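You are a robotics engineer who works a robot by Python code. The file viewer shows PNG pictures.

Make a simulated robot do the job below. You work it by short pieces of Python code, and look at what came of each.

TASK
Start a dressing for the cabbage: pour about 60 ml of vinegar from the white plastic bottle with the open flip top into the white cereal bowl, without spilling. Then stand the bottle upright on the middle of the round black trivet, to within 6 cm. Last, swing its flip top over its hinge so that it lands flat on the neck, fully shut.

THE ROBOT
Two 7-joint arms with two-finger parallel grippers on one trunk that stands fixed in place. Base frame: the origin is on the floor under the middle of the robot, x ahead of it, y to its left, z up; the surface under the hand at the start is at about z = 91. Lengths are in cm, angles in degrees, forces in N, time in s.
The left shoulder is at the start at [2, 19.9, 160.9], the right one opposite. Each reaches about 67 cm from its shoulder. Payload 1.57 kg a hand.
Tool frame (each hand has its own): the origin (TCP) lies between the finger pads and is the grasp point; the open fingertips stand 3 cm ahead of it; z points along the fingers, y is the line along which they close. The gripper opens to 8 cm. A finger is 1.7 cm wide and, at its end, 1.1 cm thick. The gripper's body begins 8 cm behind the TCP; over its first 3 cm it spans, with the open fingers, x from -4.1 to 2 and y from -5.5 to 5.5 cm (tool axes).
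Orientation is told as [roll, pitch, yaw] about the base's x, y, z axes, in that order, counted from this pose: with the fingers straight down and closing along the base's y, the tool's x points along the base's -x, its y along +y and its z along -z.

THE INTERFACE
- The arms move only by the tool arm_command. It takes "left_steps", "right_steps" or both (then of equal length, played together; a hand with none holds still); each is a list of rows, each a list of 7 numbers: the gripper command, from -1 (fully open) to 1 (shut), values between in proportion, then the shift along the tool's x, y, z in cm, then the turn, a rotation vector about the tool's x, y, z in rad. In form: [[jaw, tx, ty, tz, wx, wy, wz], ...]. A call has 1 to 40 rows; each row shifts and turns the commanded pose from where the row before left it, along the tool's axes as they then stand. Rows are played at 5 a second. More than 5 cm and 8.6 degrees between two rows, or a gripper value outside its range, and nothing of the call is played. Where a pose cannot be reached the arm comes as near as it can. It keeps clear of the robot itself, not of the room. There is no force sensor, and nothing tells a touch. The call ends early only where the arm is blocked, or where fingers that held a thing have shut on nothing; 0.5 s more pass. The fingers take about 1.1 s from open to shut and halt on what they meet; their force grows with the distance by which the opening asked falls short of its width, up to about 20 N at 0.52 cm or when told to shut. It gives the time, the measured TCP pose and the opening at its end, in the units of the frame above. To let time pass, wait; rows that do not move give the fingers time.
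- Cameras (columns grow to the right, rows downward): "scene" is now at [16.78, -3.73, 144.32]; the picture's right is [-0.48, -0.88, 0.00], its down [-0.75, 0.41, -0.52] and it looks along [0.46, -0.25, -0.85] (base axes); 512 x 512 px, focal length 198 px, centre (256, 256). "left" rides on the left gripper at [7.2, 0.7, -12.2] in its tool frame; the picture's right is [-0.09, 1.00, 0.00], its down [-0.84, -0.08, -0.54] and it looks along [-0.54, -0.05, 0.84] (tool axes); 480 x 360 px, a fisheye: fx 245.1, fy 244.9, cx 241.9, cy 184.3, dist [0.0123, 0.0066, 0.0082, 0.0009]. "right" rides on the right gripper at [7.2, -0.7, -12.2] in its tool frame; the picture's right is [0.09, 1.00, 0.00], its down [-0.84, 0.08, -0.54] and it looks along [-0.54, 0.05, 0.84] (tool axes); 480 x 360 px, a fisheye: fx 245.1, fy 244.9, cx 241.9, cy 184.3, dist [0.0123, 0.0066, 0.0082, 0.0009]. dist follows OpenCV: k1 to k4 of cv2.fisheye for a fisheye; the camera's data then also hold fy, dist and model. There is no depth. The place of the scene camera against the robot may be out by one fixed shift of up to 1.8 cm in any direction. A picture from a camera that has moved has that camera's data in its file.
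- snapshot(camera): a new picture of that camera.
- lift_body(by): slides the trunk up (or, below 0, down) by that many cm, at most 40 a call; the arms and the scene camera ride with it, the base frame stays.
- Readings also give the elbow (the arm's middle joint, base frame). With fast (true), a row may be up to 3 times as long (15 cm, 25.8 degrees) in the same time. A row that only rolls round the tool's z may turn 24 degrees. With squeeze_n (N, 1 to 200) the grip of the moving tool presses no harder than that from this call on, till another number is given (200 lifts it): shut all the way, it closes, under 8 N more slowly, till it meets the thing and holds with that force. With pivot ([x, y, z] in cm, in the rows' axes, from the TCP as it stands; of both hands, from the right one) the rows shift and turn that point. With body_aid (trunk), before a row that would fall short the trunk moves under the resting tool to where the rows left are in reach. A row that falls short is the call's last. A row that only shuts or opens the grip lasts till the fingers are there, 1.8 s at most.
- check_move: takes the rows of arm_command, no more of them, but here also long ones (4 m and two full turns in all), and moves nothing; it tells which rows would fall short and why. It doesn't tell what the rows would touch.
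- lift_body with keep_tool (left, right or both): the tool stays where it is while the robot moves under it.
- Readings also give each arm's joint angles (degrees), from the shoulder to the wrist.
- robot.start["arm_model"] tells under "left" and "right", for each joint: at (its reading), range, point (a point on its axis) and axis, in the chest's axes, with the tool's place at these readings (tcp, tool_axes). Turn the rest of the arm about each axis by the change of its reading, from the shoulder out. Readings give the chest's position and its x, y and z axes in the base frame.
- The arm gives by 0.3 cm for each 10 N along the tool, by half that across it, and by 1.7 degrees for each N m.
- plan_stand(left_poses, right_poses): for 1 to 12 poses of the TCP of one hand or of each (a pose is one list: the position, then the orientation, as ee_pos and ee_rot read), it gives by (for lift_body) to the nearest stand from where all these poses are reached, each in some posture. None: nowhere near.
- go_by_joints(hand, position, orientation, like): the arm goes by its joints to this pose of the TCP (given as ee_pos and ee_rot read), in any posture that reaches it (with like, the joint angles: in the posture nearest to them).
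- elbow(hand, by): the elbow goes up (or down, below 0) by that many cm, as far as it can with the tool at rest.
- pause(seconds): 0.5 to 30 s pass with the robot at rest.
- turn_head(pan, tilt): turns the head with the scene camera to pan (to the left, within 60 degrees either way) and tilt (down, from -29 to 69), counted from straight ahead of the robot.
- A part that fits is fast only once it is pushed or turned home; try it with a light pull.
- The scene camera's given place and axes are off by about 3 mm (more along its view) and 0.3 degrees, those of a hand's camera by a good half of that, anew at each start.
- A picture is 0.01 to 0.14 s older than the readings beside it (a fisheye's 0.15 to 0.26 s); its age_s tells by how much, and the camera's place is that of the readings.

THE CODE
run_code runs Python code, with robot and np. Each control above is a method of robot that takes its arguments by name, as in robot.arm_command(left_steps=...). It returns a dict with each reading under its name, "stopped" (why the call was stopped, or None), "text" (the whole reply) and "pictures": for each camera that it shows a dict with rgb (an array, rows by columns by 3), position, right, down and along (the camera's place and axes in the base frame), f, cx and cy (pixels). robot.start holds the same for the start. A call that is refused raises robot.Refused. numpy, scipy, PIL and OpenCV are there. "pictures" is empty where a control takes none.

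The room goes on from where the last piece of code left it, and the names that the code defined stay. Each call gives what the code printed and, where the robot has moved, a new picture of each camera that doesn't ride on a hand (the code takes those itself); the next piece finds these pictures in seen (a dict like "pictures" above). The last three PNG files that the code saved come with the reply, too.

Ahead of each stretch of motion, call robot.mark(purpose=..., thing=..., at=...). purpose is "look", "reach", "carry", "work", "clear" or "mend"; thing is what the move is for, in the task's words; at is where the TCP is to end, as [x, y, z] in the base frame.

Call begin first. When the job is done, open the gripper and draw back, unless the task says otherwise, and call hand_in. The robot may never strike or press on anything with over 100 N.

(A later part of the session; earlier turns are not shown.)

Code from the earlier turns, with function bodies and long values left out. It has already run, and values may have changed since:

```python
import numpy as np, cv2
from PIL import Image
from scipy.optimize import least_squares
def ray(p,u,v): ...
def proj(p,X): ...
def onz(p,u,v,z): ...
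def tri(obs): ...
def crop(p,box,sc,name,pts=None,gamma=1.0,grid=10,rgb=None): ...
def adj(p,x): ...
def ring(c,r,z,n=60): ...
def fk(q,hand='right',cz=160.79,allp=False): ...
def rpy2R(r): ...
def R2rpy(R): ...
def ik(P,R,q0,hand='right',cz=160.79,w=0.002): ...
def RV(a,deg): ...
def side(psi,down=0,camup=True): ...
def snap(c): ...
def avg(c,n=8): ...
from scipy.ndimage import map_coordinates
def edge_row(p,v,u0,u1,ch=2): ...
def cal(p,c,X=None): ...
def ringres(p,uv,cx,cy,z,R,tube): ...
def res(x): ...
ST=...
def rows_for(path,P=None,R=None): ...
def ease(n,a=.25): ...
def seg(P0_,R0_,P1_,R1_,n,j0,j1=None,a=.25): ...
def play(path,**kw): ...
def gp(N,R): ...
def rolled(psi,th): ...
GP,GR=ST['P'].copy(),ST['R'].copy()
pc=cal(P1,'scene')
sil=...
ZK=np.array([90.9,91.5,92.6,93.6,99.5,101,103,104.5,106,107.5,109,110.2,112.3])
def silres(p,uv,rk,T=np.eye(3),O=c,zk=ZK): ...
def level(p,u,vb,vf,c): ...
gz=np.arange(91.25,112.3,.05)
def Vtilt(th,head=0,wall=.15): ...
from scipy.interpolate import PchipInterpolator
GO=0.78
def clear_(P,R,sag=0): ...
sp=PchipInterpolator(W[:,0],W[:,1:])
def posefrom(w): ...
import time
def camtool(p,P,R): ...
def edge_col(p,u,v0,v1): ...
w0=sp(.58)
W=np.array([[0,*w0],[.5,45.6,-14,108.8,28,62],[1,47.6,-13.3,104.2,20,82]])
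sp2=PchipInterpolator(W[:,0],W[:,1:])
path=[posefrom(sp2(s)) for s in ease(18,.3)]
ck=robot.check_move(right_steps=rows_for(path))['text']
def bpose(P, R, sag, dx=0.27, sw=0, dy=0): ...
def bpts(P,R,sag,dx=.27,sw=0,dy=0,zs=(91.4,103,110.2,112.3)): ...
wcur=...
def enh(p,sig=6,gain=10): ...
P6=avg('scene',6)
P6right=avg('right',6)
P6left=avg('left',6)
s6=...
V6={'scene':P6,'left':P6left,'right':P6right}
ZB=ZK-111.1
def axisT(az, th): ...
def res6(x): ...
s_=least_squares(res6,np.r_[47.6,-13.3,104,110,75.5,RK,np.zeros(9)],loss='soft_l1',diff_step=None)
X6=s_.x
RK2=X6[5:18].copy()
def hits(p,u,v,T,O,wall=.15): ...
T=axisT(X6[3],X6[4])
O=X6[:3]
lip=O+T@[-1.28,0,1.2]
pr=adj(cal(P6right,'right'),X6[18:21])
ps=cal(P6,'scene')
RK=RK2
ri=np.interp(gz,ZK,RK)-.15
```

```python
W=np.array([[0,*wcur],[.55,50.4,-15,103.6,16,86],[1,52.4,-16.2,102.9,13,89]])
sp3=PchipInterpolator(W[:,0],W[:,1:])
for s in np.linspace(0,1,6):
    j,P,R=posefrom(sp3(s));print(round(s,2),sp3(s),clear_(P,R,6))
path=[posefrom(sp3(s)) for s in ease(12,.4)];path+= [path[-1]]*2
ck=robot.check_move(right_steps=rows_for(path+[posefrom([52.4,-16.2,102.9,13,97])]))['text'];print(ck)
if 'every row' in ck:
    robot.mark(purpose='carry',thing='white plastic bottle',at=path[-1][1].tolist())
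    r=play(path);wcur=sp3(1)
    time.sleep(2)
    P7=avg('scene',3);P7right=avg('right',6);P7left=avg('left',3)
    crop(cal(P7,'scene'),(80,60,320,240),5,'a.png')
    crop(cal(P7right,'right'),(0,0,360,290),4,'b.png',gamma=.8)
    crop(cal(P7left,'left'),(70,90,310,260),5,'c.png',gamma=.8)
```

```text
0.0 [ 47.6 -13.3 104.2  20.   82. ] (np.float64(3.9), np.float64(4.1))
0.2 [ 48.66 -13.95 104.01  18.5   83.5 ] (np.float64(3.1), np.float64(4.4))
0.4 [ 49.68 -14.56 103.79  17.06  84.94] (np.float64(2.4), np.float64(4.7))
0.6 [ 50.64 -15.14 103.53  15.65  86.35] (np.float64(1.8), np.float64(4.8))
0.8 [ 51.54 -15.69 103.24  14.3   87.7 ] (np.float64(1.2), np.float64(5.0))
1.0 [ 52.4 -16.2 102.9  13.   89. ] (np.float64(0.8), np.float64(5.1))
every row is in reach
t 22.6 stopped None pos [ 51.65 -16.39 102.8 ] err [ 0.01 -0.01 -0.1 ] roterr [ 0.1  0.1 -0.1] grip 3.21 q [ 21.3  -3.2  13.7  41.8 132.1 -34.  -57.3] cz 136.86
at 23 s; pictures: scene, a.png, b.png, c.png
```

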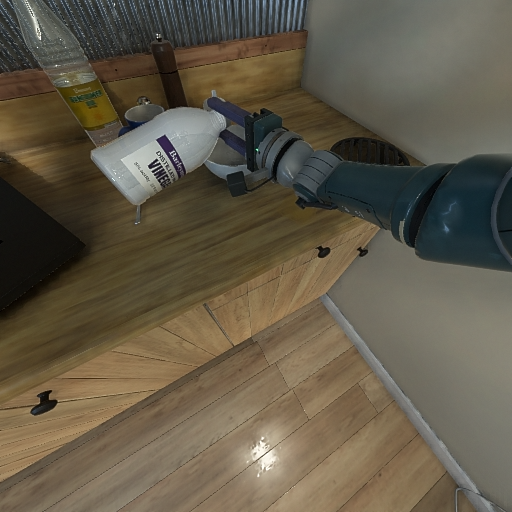

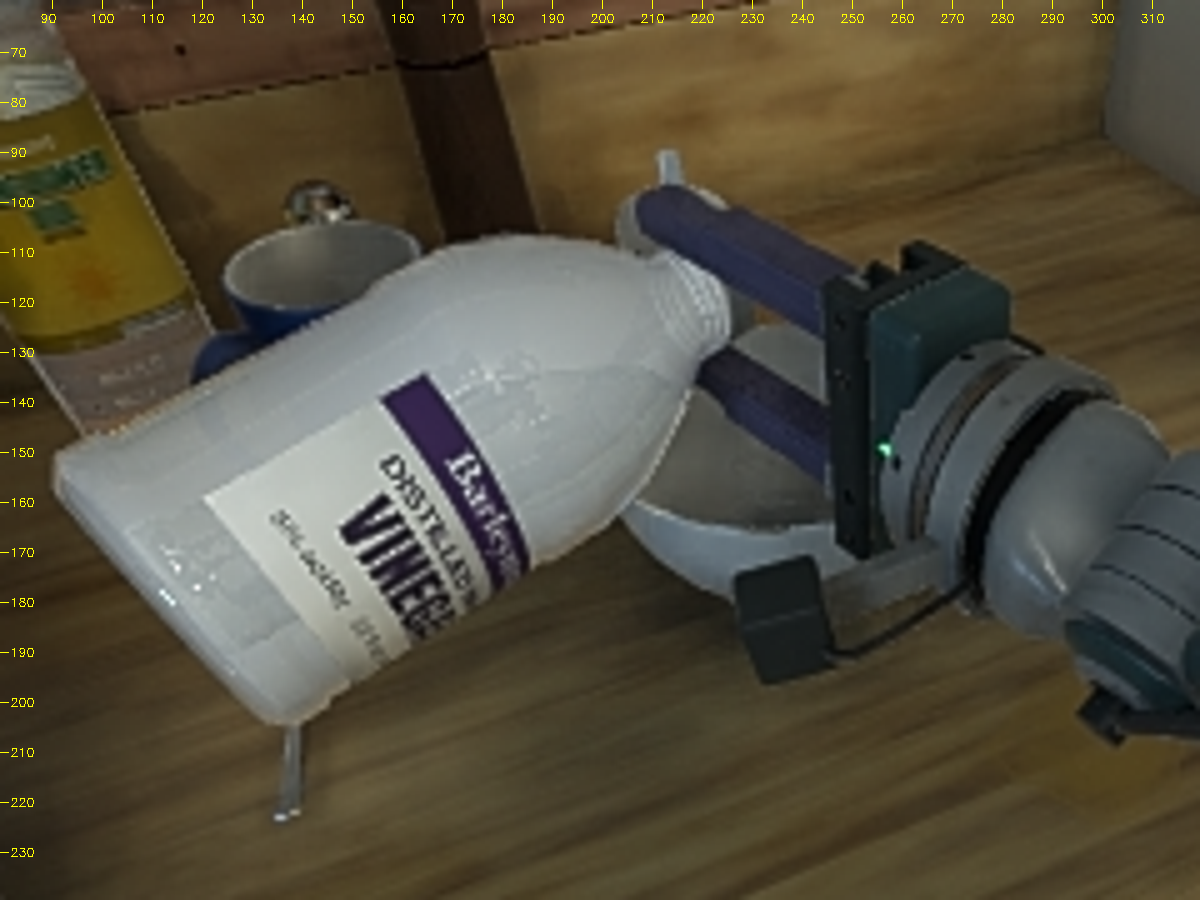

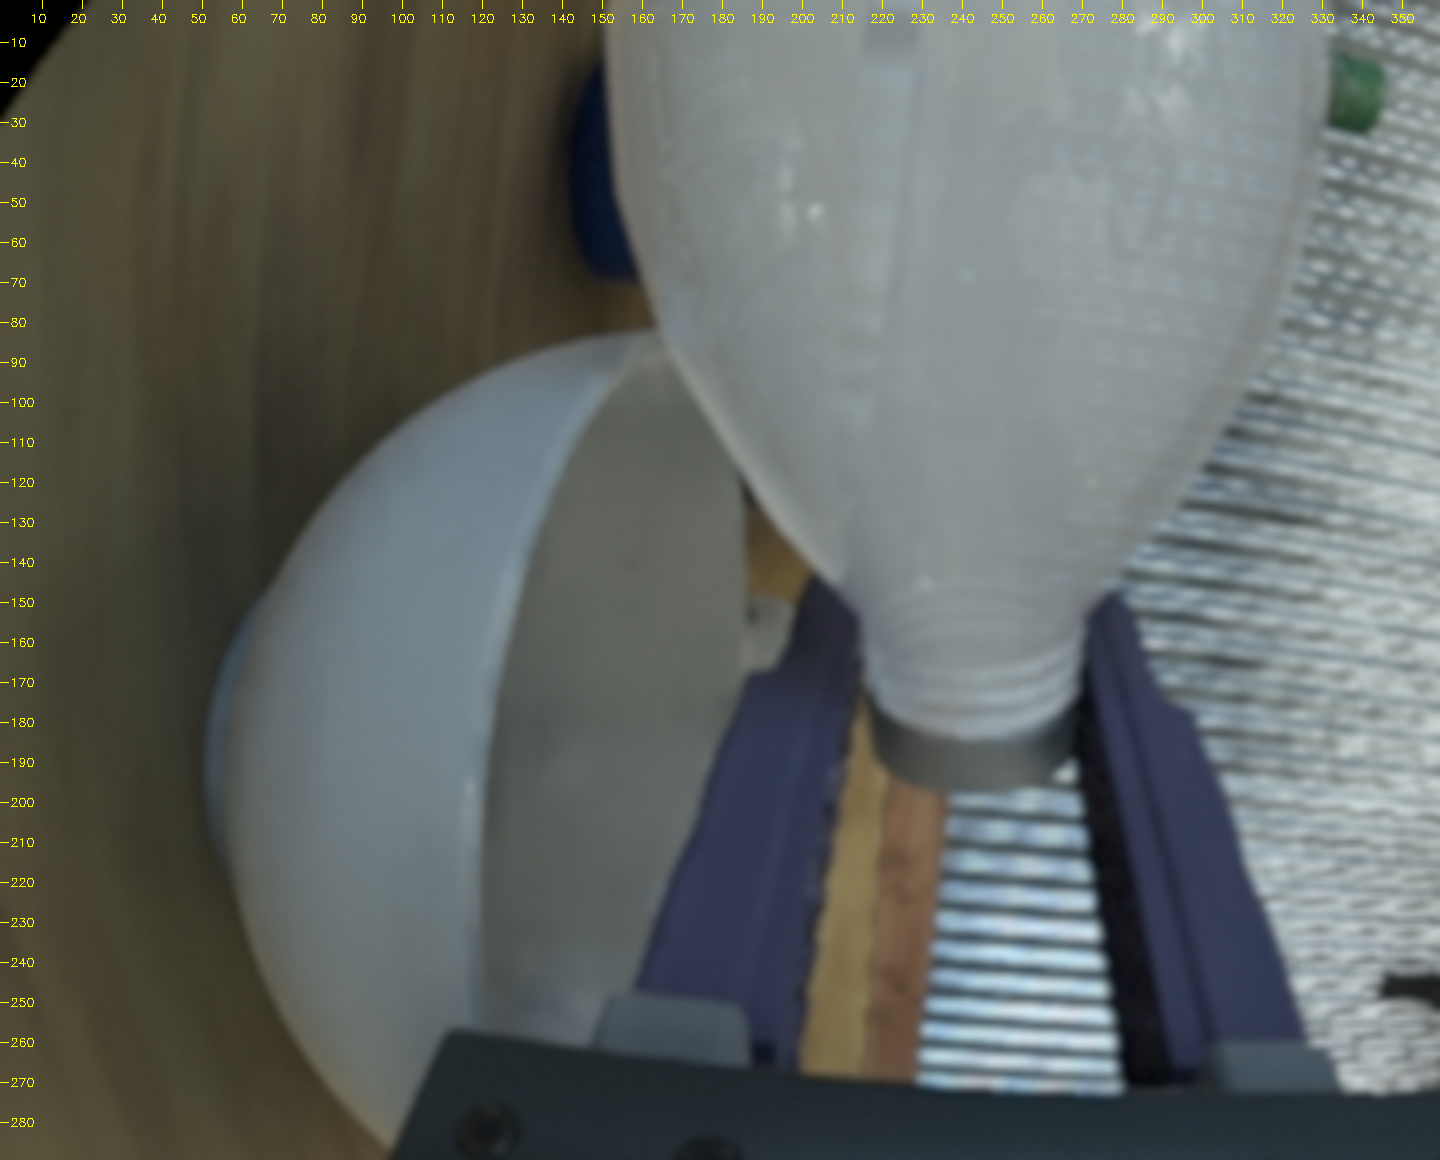

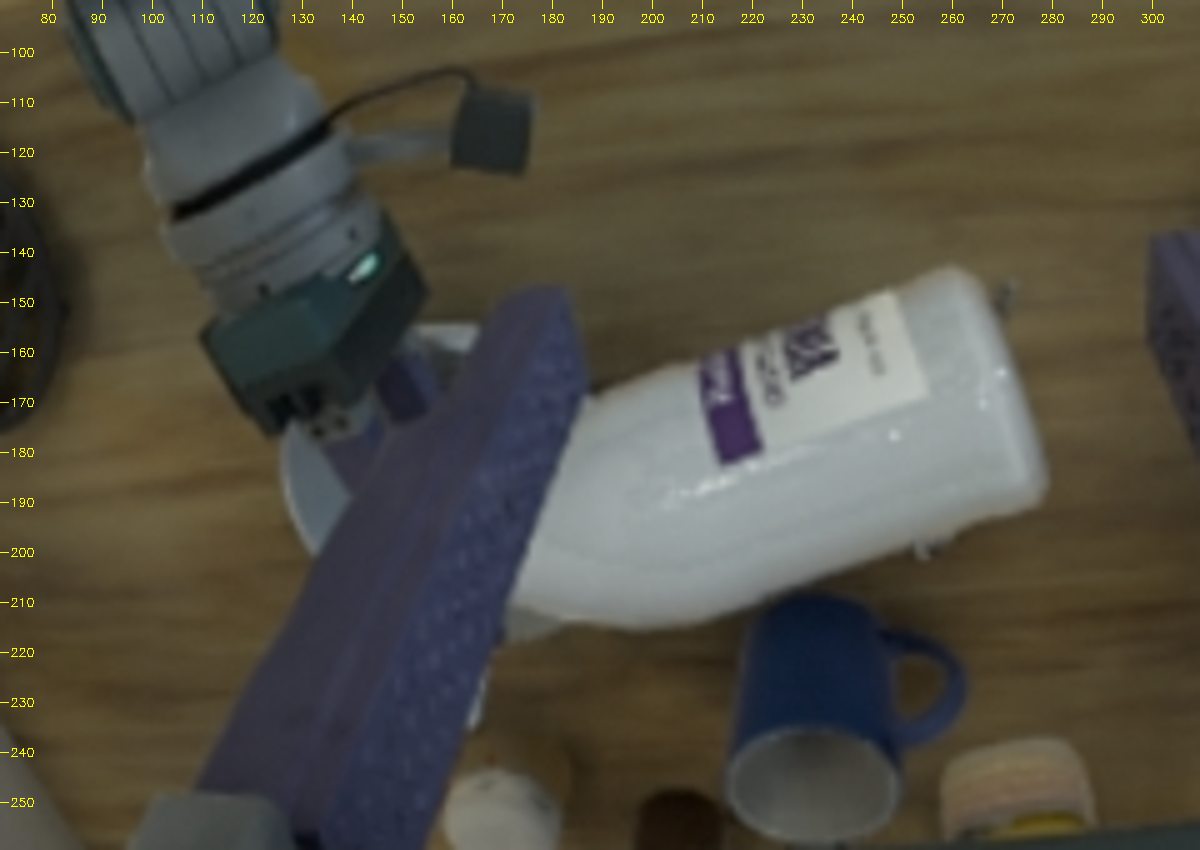

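```python
M6=np.c_[pr['right'],pr['down'],pr['along']];T6=axisT(X6[3],X6[4])
TC=M6.T@T6;OC=M6.T@(X6[:3]-pr['position'])
def bottle_from_right(p):
    q=cal(p,'right');M=np.c_[q['right'],q['down'],q['along']];return q,M@TC,q['position']+M@OC
HS=np.arange(-2.6,1.01,.02)
def gauge(p,zr=(102,106.5),sidew=1):
    q,T,O=bottle_from_right(p);ax=T[:,2];th=np.degrees(np.arccos(ax[2]))
    up=np.array([0,0,1.])-ax[2]*ax;up/=np.linalg.norm(up);lat=np.cross(ax,up)
    if lat@(O-q['position'])<0:lat=-lat
    zb=np.linspace(*zr,70);ri=np.interp(zb,ZK,RK)-.15;g=p['rgb'].astype(float).mean(2);out=[];t=np.radians(th)
    for h in HS:
        xx=(h-(zb-112.3)*np.cos(t))/np.sin(t)-1.28;yy=sidew*np.sqrt(np.maximum(ri**2-xx**2,0))
        X=O+np.outer(zb-111.1,ax)+np.outer(xx,up)+np.outer(yy,lat);uv=proj(q,X)
        out.append(map_coordinates(g,[uv[:,1],uv[:,0]],order=1,mode='nearest').mean())
    return th,np.array(out)
def plot(curves,name,xs=HS,W=1300,H=800):
    im=np.full((H,W,3),255,np.uint8);lo=min(c_.min() for c_ in curves);hi=max(c_.max() for c_ in curves)
    cols=[(255,0,0),(0,150,0),(0,0,255),(200,120,0),(150,0,200),(0,0,0),(0,170,170),(120,120,120)]
    for x_ in np.arange(np.ceil(xs[0]*5)/5,xs[-1],.2):
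        X=int((x_-xs[0])/(xs[-1]-xs[0])*(W-1));cv2.line(im,(X,0),(X,H),(220,220,220),1);cv2.putText(im,'%.1f'%x_,(X-15,H-5),0,.45,(0,0,0),1)
    for c_,col in zip(curves,cols):
        pts=np.c_[(xs-xs[0])/(xs[-1]-xs[0])*(W-1),(H-30)*(1-(c_-lo)/(hi-lo))+5].astype(np.int32);cv2.polylines(im,[pts],False,col,2)
    Image.fromarray(im).save(name)
cs=[]
for p in (P6right,P7right):
    for sw in(1,-1):
        th,g=gauge(p,(102.6,106.5),sw);cs.append(np.clip(g-np.median(g),-8,8))
    print(th)
plot(cs,'a.png')
crop(enh(P7right,8,14),(140,0,340,210),6,'b.png')
for h in(-.5,-.7,-.9):print(h,Vtilt(th,h))
```

```text
76.26514217138809
82.98413628148734
-0.5 (np.float64(399.04294375755495), np.float64(12.703823793093889))
-0.7 (np.float64(371.3433963770556), np.float64(12.803558886477703))
-0.9 (np.float64(344.0273027328856), np.float64(12.908371060775565))
at 23 s; pictures: a.png, b.png
```

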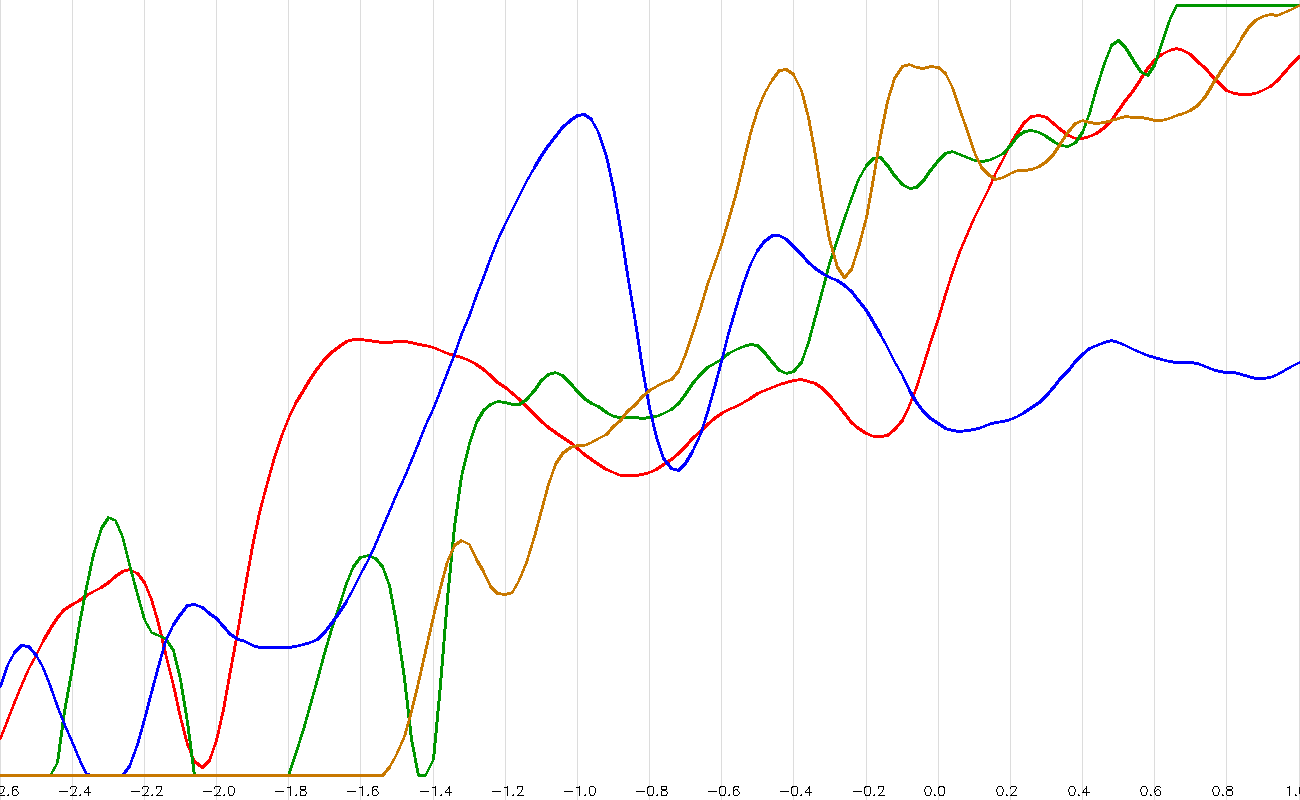

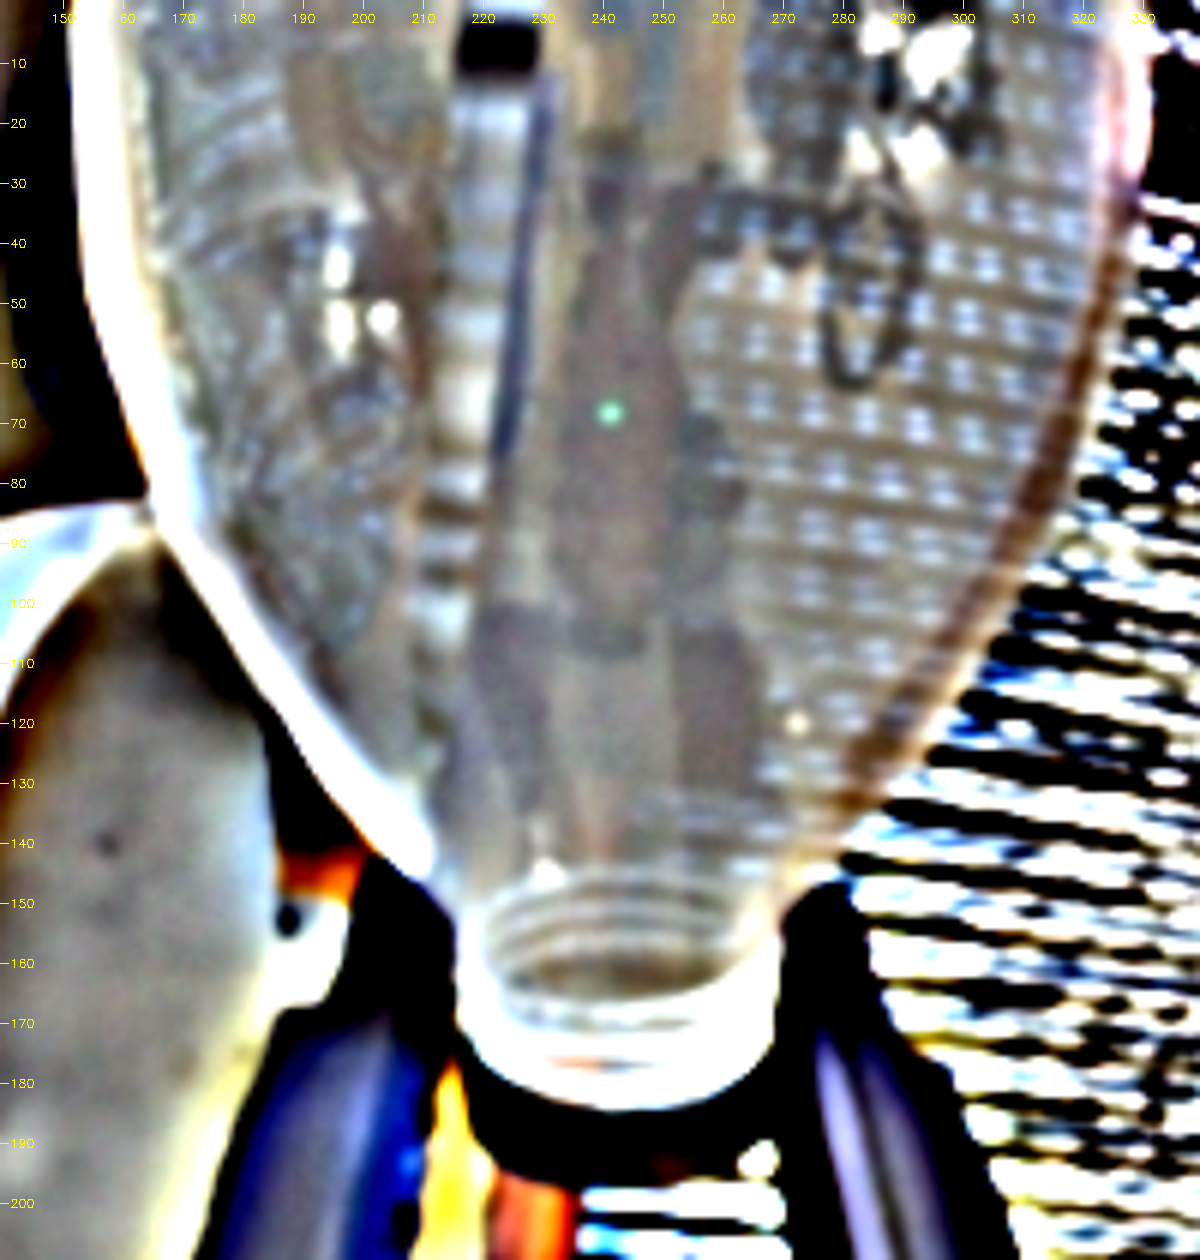

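```python
def roll_to(th,n,a=.4):
    global wcur
    w1=wcur.copy();w1[4]=th
    path=[posefrom(wcur+(w1-wcur)*s) for s in ease(n,a)]
    r=play(path);wcur=w1;return r
robot.mark(purpose='work',thing='pour vinegar into the white cereal bowl',at=ST['P'].tolist())
LOG=[]
r=roll_to(95.0,6);t0=time.time();ts=r['time_s']
for i in range(3):
    LOG.append((ts+time.time()-t0,snap('right')))
r=robot.pause(seconds=.5);print(r['time_s'],ts+time.time()-t0);t0=time.time();ts=r['time_s']
LOG.append((ts+time.time()-t0,snap('right')))
def strip(ps,name):
    Image.fromarray(np.hstack([crop(enh(p,8,12),(190,0,250,170),5,None) for p in ps])).save(name)
strip([P7right]+[p for t,p in LOG],'a.png')
crop(LOG[-1][1],(60,80,300,290),5,'b.png',gamma=.8)
print([t for t,p in LOG],time.time()-t0)
```

```text
t 24.3 stopped None pos [ 51.75 -16.36 102.74] err [ 0.11  0.02 -0.16] roterr [ 0.12  0.2  -0.2 ] grip 3.21 q [ 21.1  -2.9  13.   42.1 132.9 -33.8 -51.3] cz 136.86
25.8 31.89888095855713
[24.300004482269287, 25.511478424072266, 27.580475330352783, 25.800002098083496] 2.258877754211426
at 26 s; pictures: scene, a.png, b.png
```

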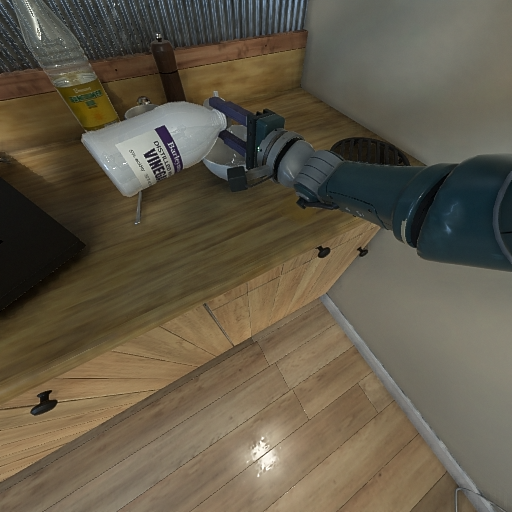

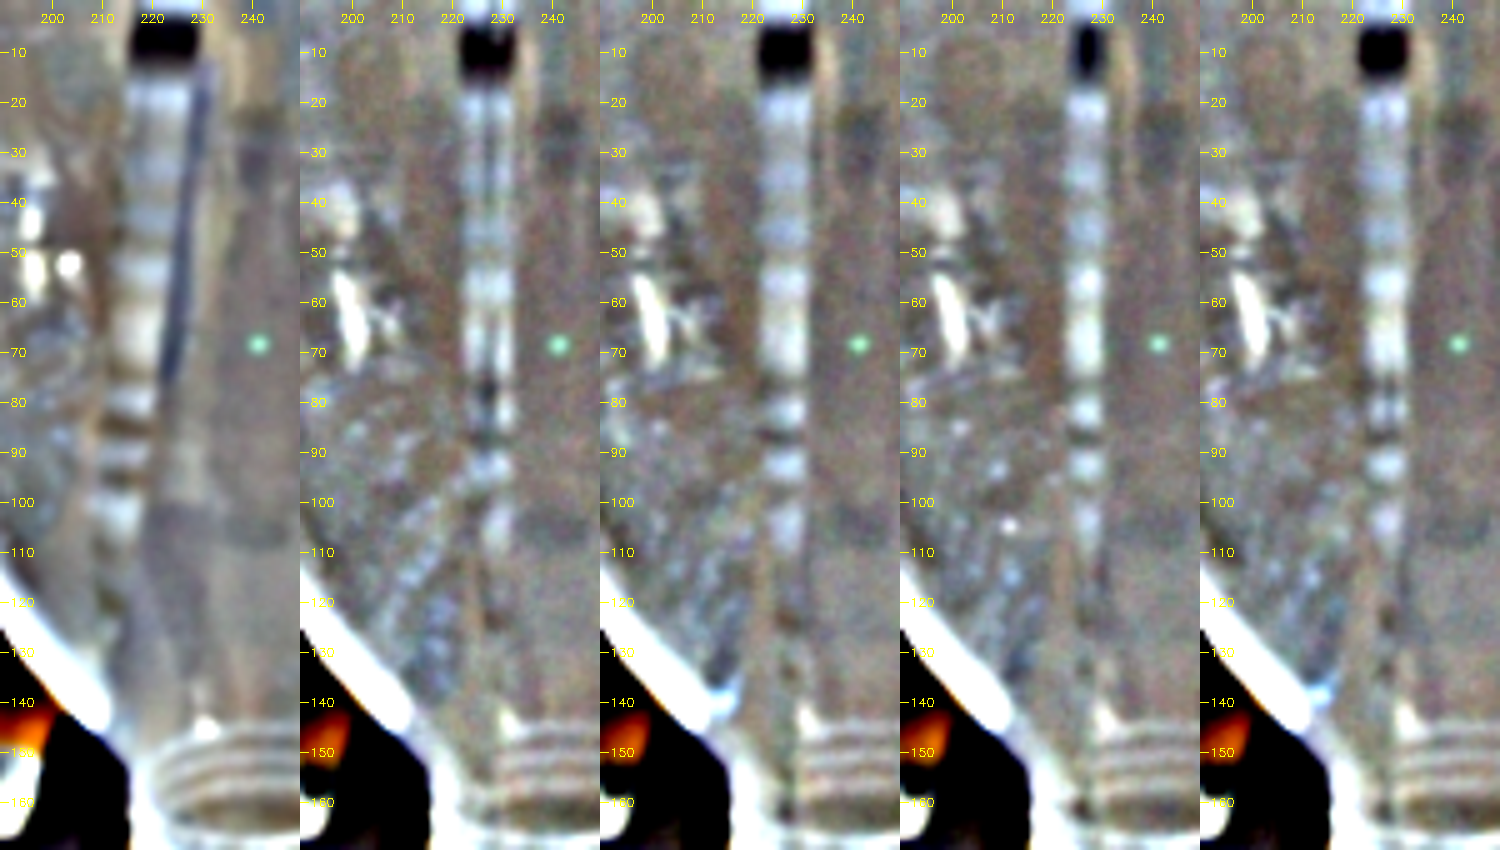

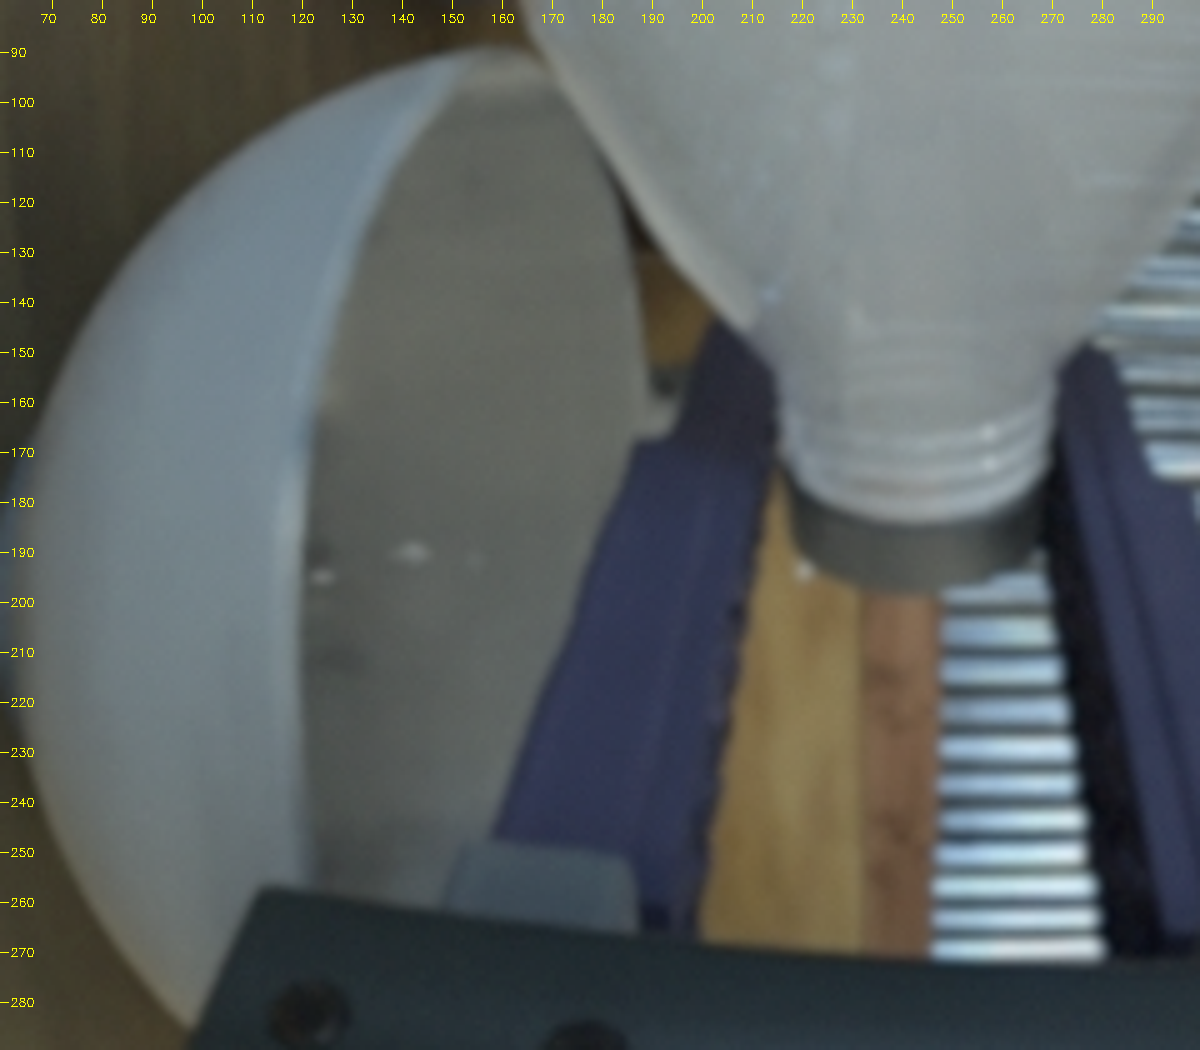

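```python
def band(p,v0,v1,sign,u0=205,u1=242):
    a=p['rgb'][v0:v1+1,u0:u1].astype(float).mean((0,2));g=sign*np.gradient(a)
    def pk(g):
        i=np.argmax(g[1:-1])+1;d=g[i-1]-2*g[i]+g[i+1];return u0+i+(0.5*(g[i-1]-g[i+1])/d if d else 0)
    return pk(g),pk(-g)
def vol(p,verbose=True):
    q,T,O=bottle_from_right(p);ax=T[:,2];th=np.degrees(np.arccos(ax[2]));lipz=O[2]+1.2*ax[2]-1.28*np.sin(np.radians(th));out=[]
    for v0,v1,sg in((7,11,-1),(52,72,1)):
        a,b=band(p,v0,v1,sg);v=(v0+v1)/2
        hn=hits(q,a,v,T,O)[0][2]-lipz;hf=hits(q,b,v,T,O)[1][2]-lipz;out+=[a,b,hn,hf,Vtilt(th,(hn+hf)/2)[0]]
    if verbose: print('th %.2f'%th,np.array(out),'edge',round(edge_row(p,60,150,165,0),2))
    return th,out
LOG.append((0,snap('right')))
for p in [P7right]+[p for t,p in LOG]: vol(p)
LOG.append((0,snap('right')));vol(LOG[-1][1])
strip([p for t,p in LOG[-4:]],'a.png')
crop(enh(LOG[-1][1],8,6),(60,80,300,290),5,'b.png')
```

```text
th 82.98 [215.14 229.16  -0.76  -0.82 359.47 212.68 222.25  -0.68  -0.87 361.18] edge 156.67
th 88.90 [221.55 232.79   0.46   0.52 359.13 222.46 232.03   0.47   0.5  358.76] edge 156.7
th 88.88 [221.16 232.08   0.44   0.47 354.93 221.82 230.94   0.45   0.43 352.16] edge 156.72
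th 88.87 [225.66 228.26   0.59   0.22 348.41 222.93 229.79   0.49   0.35 349.64] edge 157.36
th 88.88 [221.41 231.21   0.45   0.42 351.57 223.02 230.73   0.49   0.41 354.19] edge 156.71
th 88.90 [219.29 229.82   0.38   0.33 339.82 220.19 229.39   0.39   0.33 340.23] edge 156.7
th 88.90 [219.74 229.76   0.4    0.33 340.62 220.19 229.45   0.39   0.33 340.51] edge 156.74
at 29 s; pictures: a.png, b.png
```

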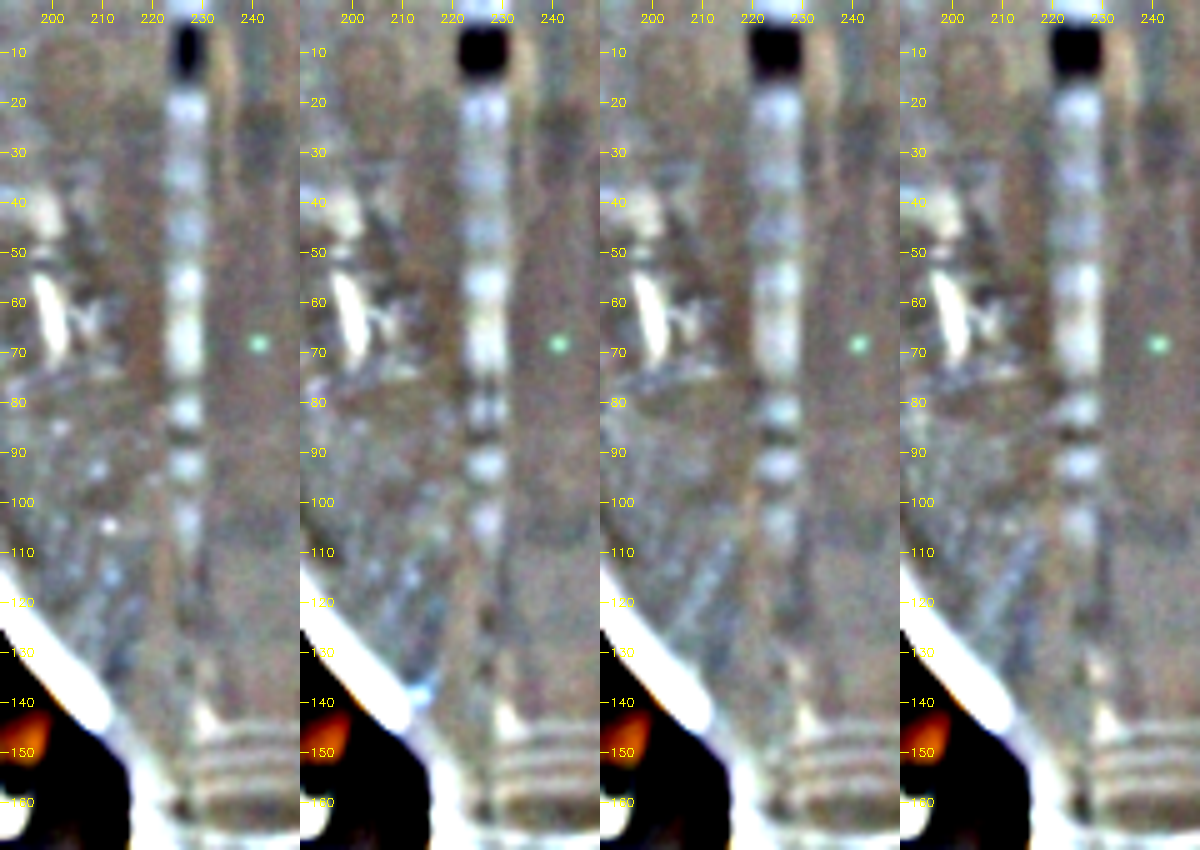

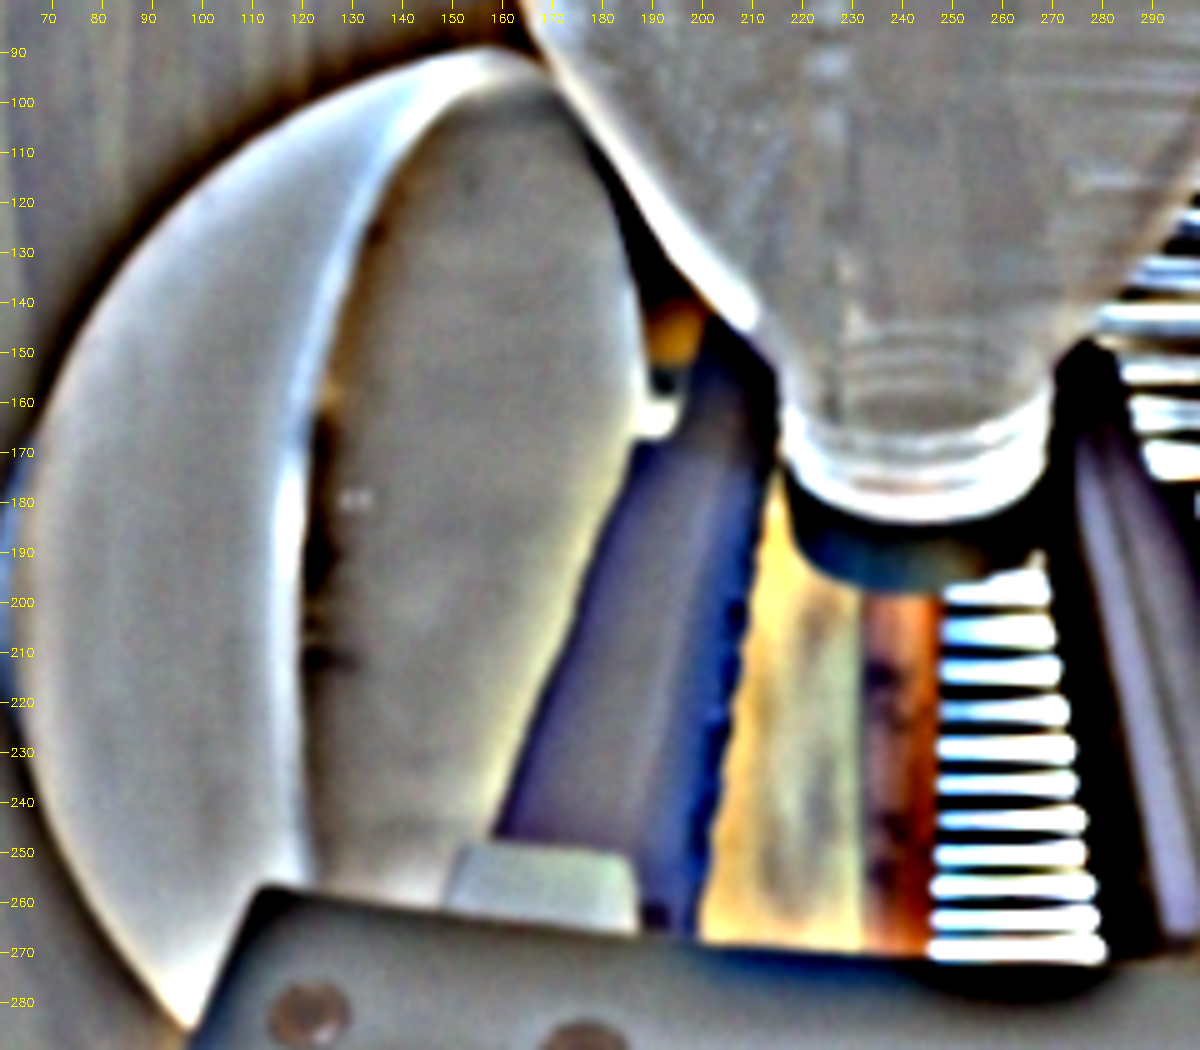

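```python
r=roll_to(96.3,3)
Vs=[];L2=[]
for i in range(28):
    p=snap('right');L2.append(p);th,o=vol(p);v=(o[4]+o[9])/2 if abs(o[4]-o[9])<10 else np.nanmin([o[4],o[9]]);Vs.append(v)
    if not np.isfinite(v): break
    if len(Vs)>=2 and np.mean(Vs[-2:])<=303.5: break
r=roll_to(89,4,.3)
time.sleep(1.5)
P8right=avg('right',6);vol(P8right);P8=avg('scene',2);P8left=avg('left',3)
strip([P7right,P8right,L2[0],L2[-1]],'a.png')
crop(P8right,(0,0,360,290),4,'b.png',gamma=.8)
crop(L2[2],(60,80,300,290),5,'c.png',gamma=.8)
```

```text
t 33.4 stopped None pos [ 51.73 -16.35 102.73] err [ 0.09  0.03 -0.17] roterr [ 0.02  0.2  -0.1 ] grip 3.21 q [ 21.2  -2.9  13.1  41.7 133.2 -34.2 -50.4] cz 136.86
th 90.37 [218.16 230.86   0.58   0.69 334.96 226.88 230.65   0.82   0.6  346.55] edge 157.35
th 90.37 [221.74 228.92   0.7    0.56 334.89 222.43 229.89   0.66   0.55 331.36] edge 156.67
th 90.37 [220.01 229.16   0.64   0.58 331.72 221.84 229.67   0.63   0.54 328.78] edge 157.35
th 90.38 [218.71 229.6    0.6    0.61 330.5  223.26 229.55   0.69   0.53 331.77] edge 156.71
th 90.38 [219.19 228.82   0.61   0.56 328.09 219.96 228.86   0.57   0.49 319.92] edge 157.34
th 90.38 [218.8  228.55   0.6    0.54 325.88 220.85 228.8    0.6    0.49 321.92] edge 156.7
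th 90.39 [218.06 228.36   0.58   0.53 323.1  219.88 228.63   0.57   0.47 318.48] edge 157.38
th 90.39 [218.09 227.8    0.58   0.49 320.65 219.38 228.1    0.55   0.44 314.66] edge 156.67
th 90.39 [216.82 228.02   0.53   0.51 318.5  223.36 228.77   0.69   0.48 328.18] edge 157.31
th 90.40 [216.39 227.92   0.52   0.5  316.97 217.94 228.66   0.5    0.48 313.5 ] edge 156.73
th 90.40 [218.47 226.73   0.59   0.43 316.66 219.22 227.78   0.54   0.42 312.71] edge 156.7
th 90.40 [217.4  227.31   0.55   0.46 316.63 222.86 228.06   0.68   0.44 323.54] edge 156.73
th 90.41 [216.14 228.13   0.51   0.52 317.27 217.47 228.52   0.48   0.47 311.46] edge 157.39
th 90.41 [217.14 227.39   0.55   0.47 316.36 218.88 227.81   0.53   0.42 311.88] edge 157.35
th 90.41 [217.48 226.86   0.56   0.44 314.79 218.72 227.19   0.53   0.38 308.58] edge 157.34
th 90.41 [216.16 227.08   0.51   0.45 312.51 217.75 228.82   0.49   0.49 313.6 ] edge 156.68
th 90.42 [216.37 227.32   0.52   0.47 314.08 216.54 227.34   0.45   0.39 303.44] edge 156.7
th 90.41 [217.14 226.78   0.55   0.43 313.54 218.49 227.32   0.52   0.39 308.46] edge 157.36
th 90.41 [215.83 226.28   0.5    0.4  308.04 221.6  226.81   0.63   0.36 314.15] edge 157.32
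th 90.42 [216.39 226.44   0.52   0.41 310.1  217.27 227.52   0.47   0.41 306.2 ] edge 156.7
th 90.42 [215.36 227.94   0.49   0.51 314.37 217.23 226.87   0.47   0.36 302.96] edge 157.36
th 90.42 [215.71 226.29   0.5    0.4  307.74 217.59 226.68   0.49   0.35 303.05] edge 156.71
th 90.42 [215.15 226.16   0.48   0.4  305.8  216.78 226.57   0.46   0.34 300.5 ] edge 156.75
th 90.43 [215.12 226.45   0.48   0.42 306.98 215.86 226.76   0.42   0.36 298.84] edge 156.73
t 40.6 stopped None pos [ 51.65 -16.34 102.82] err [ 0.01  0.04 -0.08] roterr [0.3 0.2 0.2] grip 3.21 q [ 21.1  -3.4  14.3  42.  131.3 -34.2 -56.7] cz 136.86
th 83.39 [204.79 222.73  -1.06  -1.14 305.02 227.   216.72  -0.11  -1.17 367.55] edge 156.67
at 42 s; pictures: scene, a.png, b.png, c.png
```

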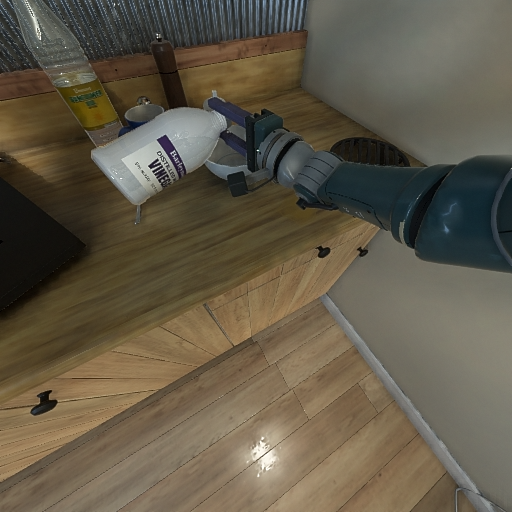

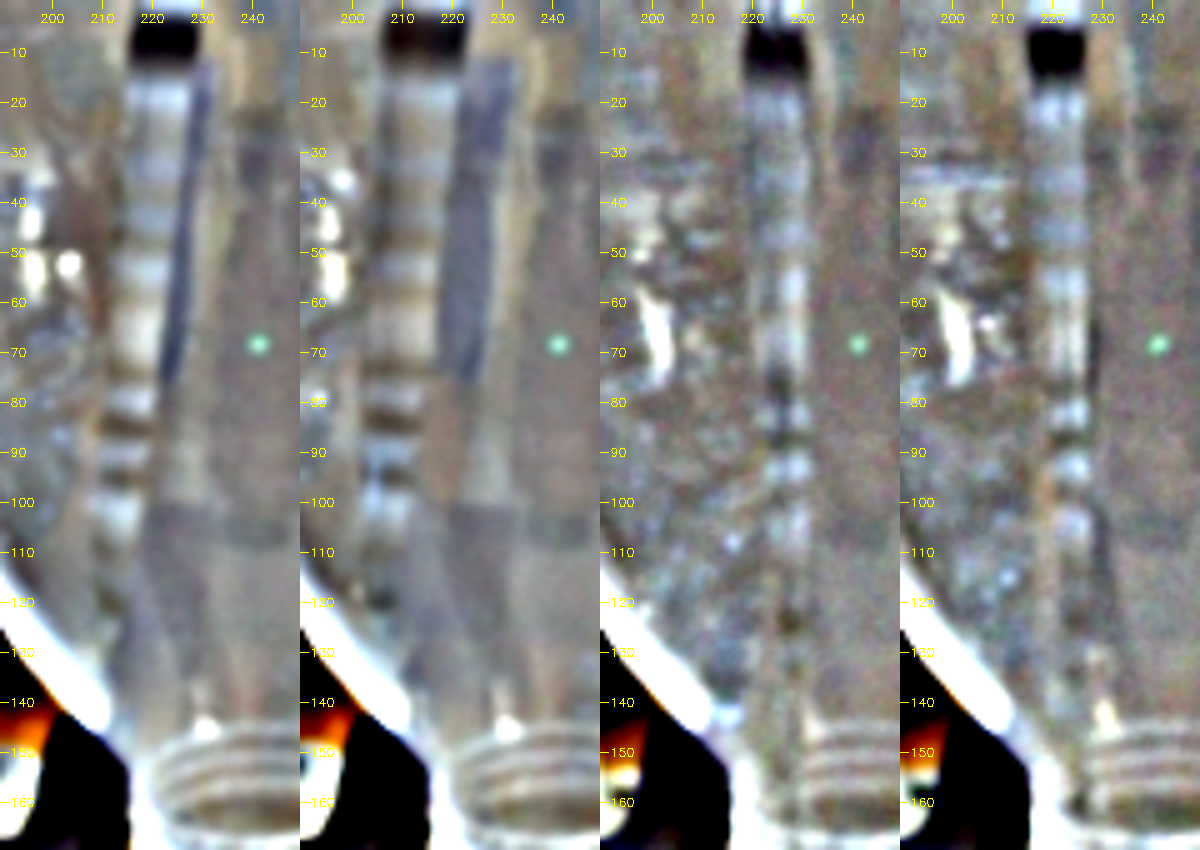

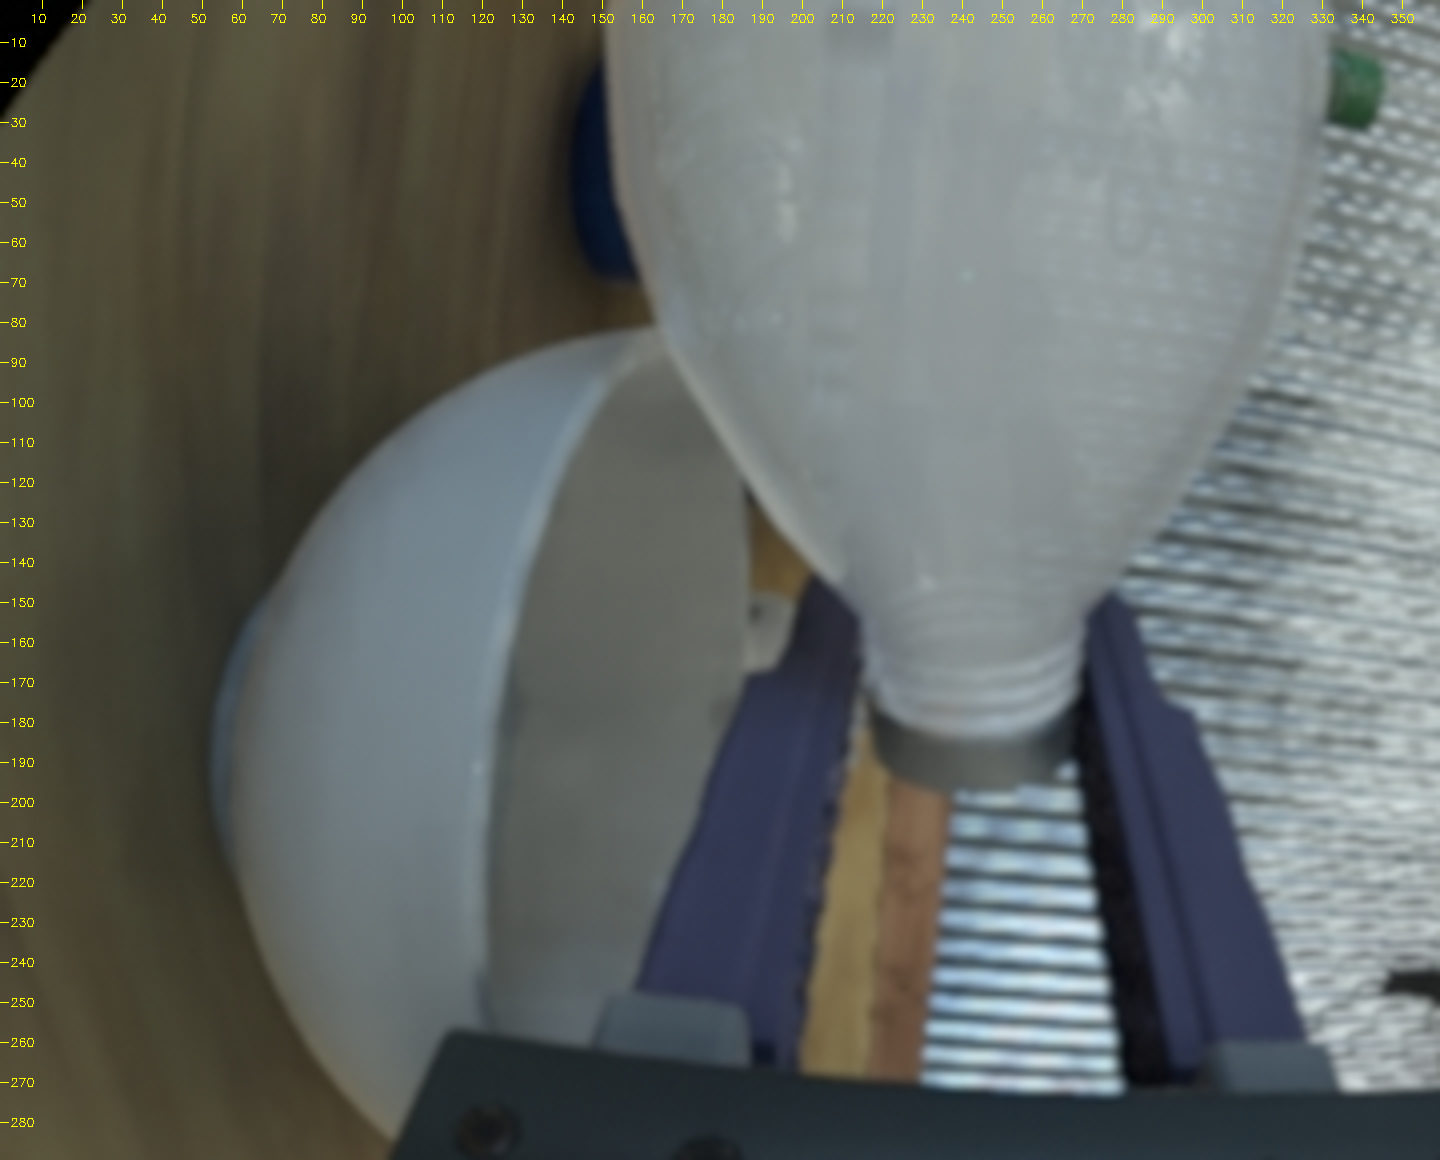

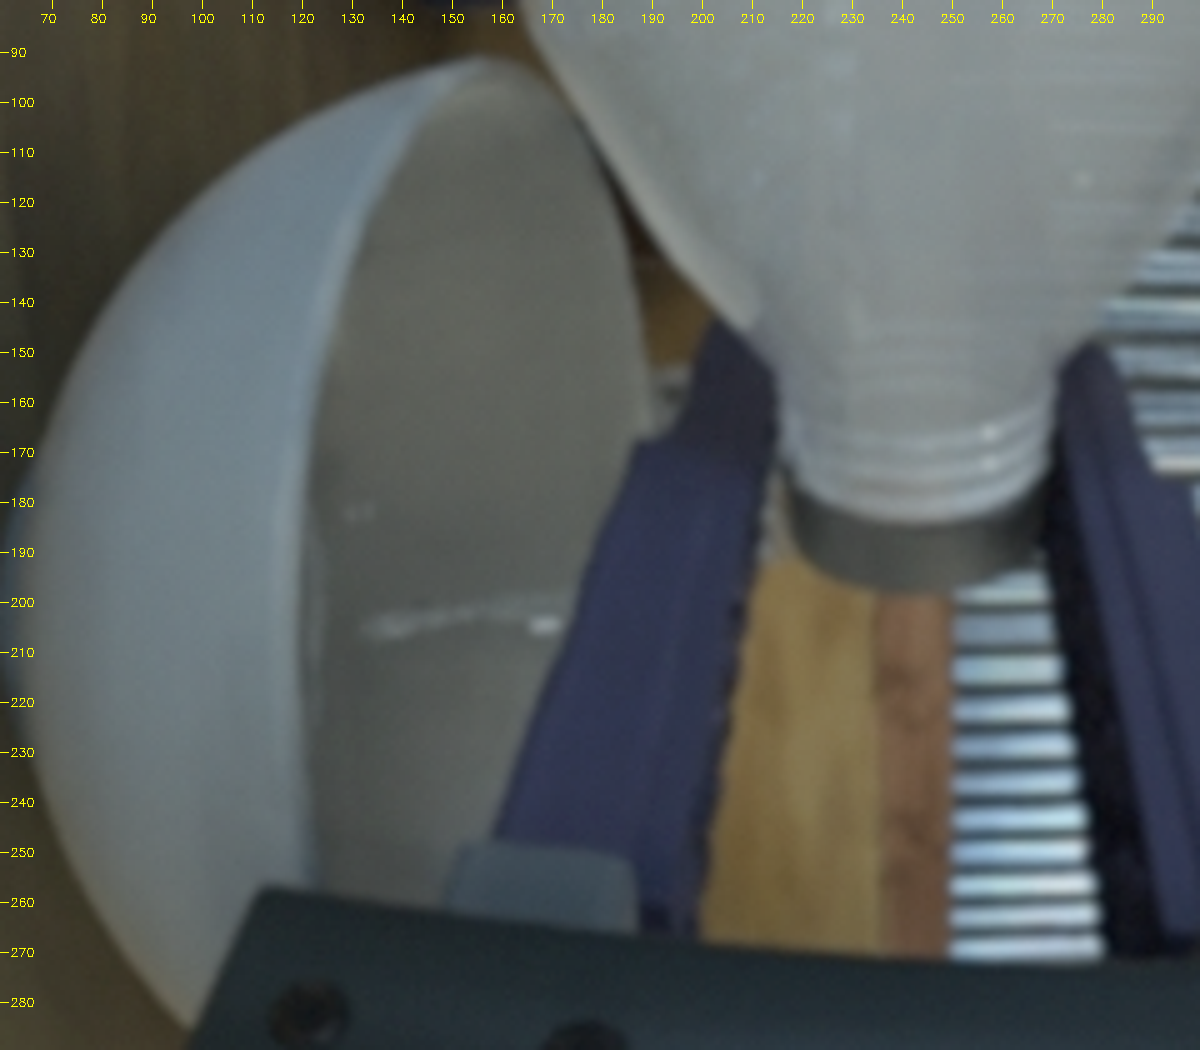

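```python
P8right=avg('right',8);P8=avg('scene',3);P8left=avg('left',3)
def vol2(p,guess):
    q,T,O=bottle_from_right(p);ax=T[:,2];th=np.degrees(np.arccos(ax[2]));lipz=O[2]+1.2*ax[2]-1.28*np.sin(np.radians(th))
    g=p['rgb'].astype(float).mean(2)
    for (a0,a1,b0,b1) in ((16,21,5,10),(52,56,47,50),(62,70,73,76),(78,81,83,86)):
        prof_=g[a0:a1+1,190:245].mean(0)-g[b0:b1+1,190:245].mean(0);prof_=cv2.GaussianBlur(prof_[None],(0,0),1)[0];d=np.gradient(prof_)
        def pk(d):
            i=np.argmax(d[8:-1])+8;e=d[i-1]-2*d[i]+d[i+1];return 190+i+.5*(d[i-1]-d[i+1])/e
        a,b=pk(d),pk(-d);v=(a0+a1+b0+b1)/4
        hn=hits(q,a,v,T,O)[0][2]-lipz;hf=hits(q,b,v,T,O)[1][2]-lipz
        print(v,round(a,1),round(b,1),round(hn,2),round(hf,2),round(Vtilt(th,(hn+hf)/2)[0],1))
vol2(P7right,0);print();vol2(P8right,0)
print(band(P7right,7,11,-1,198),band(P8right,7,11,-1,198))
Image.fromarray(np.hstack([crop(p,(170,150,250,230),8,None,gamma=.7) for p in (P7right,P8right)])).save('a.png')
Image.fromarray(np.hstack([crop(p,(180,85,270,205),8,None,gamma=.7) for p in (P7,P8)])).save('b.png')
Image.fromarray(np.hstack([crop(enh(p,8,10),(100,70,210,270),6,None) for p in (P7right,P8right)])).save('c.png')
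```

```text
13.0 215.1 228.6 -0.74 -0.82 360.0
51.25 201.7 205.3 -1.12 -2.0 257.4
70.25 211.7 223.0 -0.7 -0.76 367.3
82.0 209.3 220.2 -0.77 -0.84 357.0

13.0 205.8 222.3 -1.0 -1.14 308.5
51.25 203.2 199.0 -1.01 -2.31 233.8
70.25 201.5 216.6 -1.05 -1.11 307.5
82.0 202.7 213.8 -0.99 -1.2 305.7
(np.float64(215.1394686907021), np.float64(229.1574585635359)) (np.float64(205.6721068249258), np.float64(222.73823529411766))
at 42 s; pictures: a.png, b.png, c.png
```

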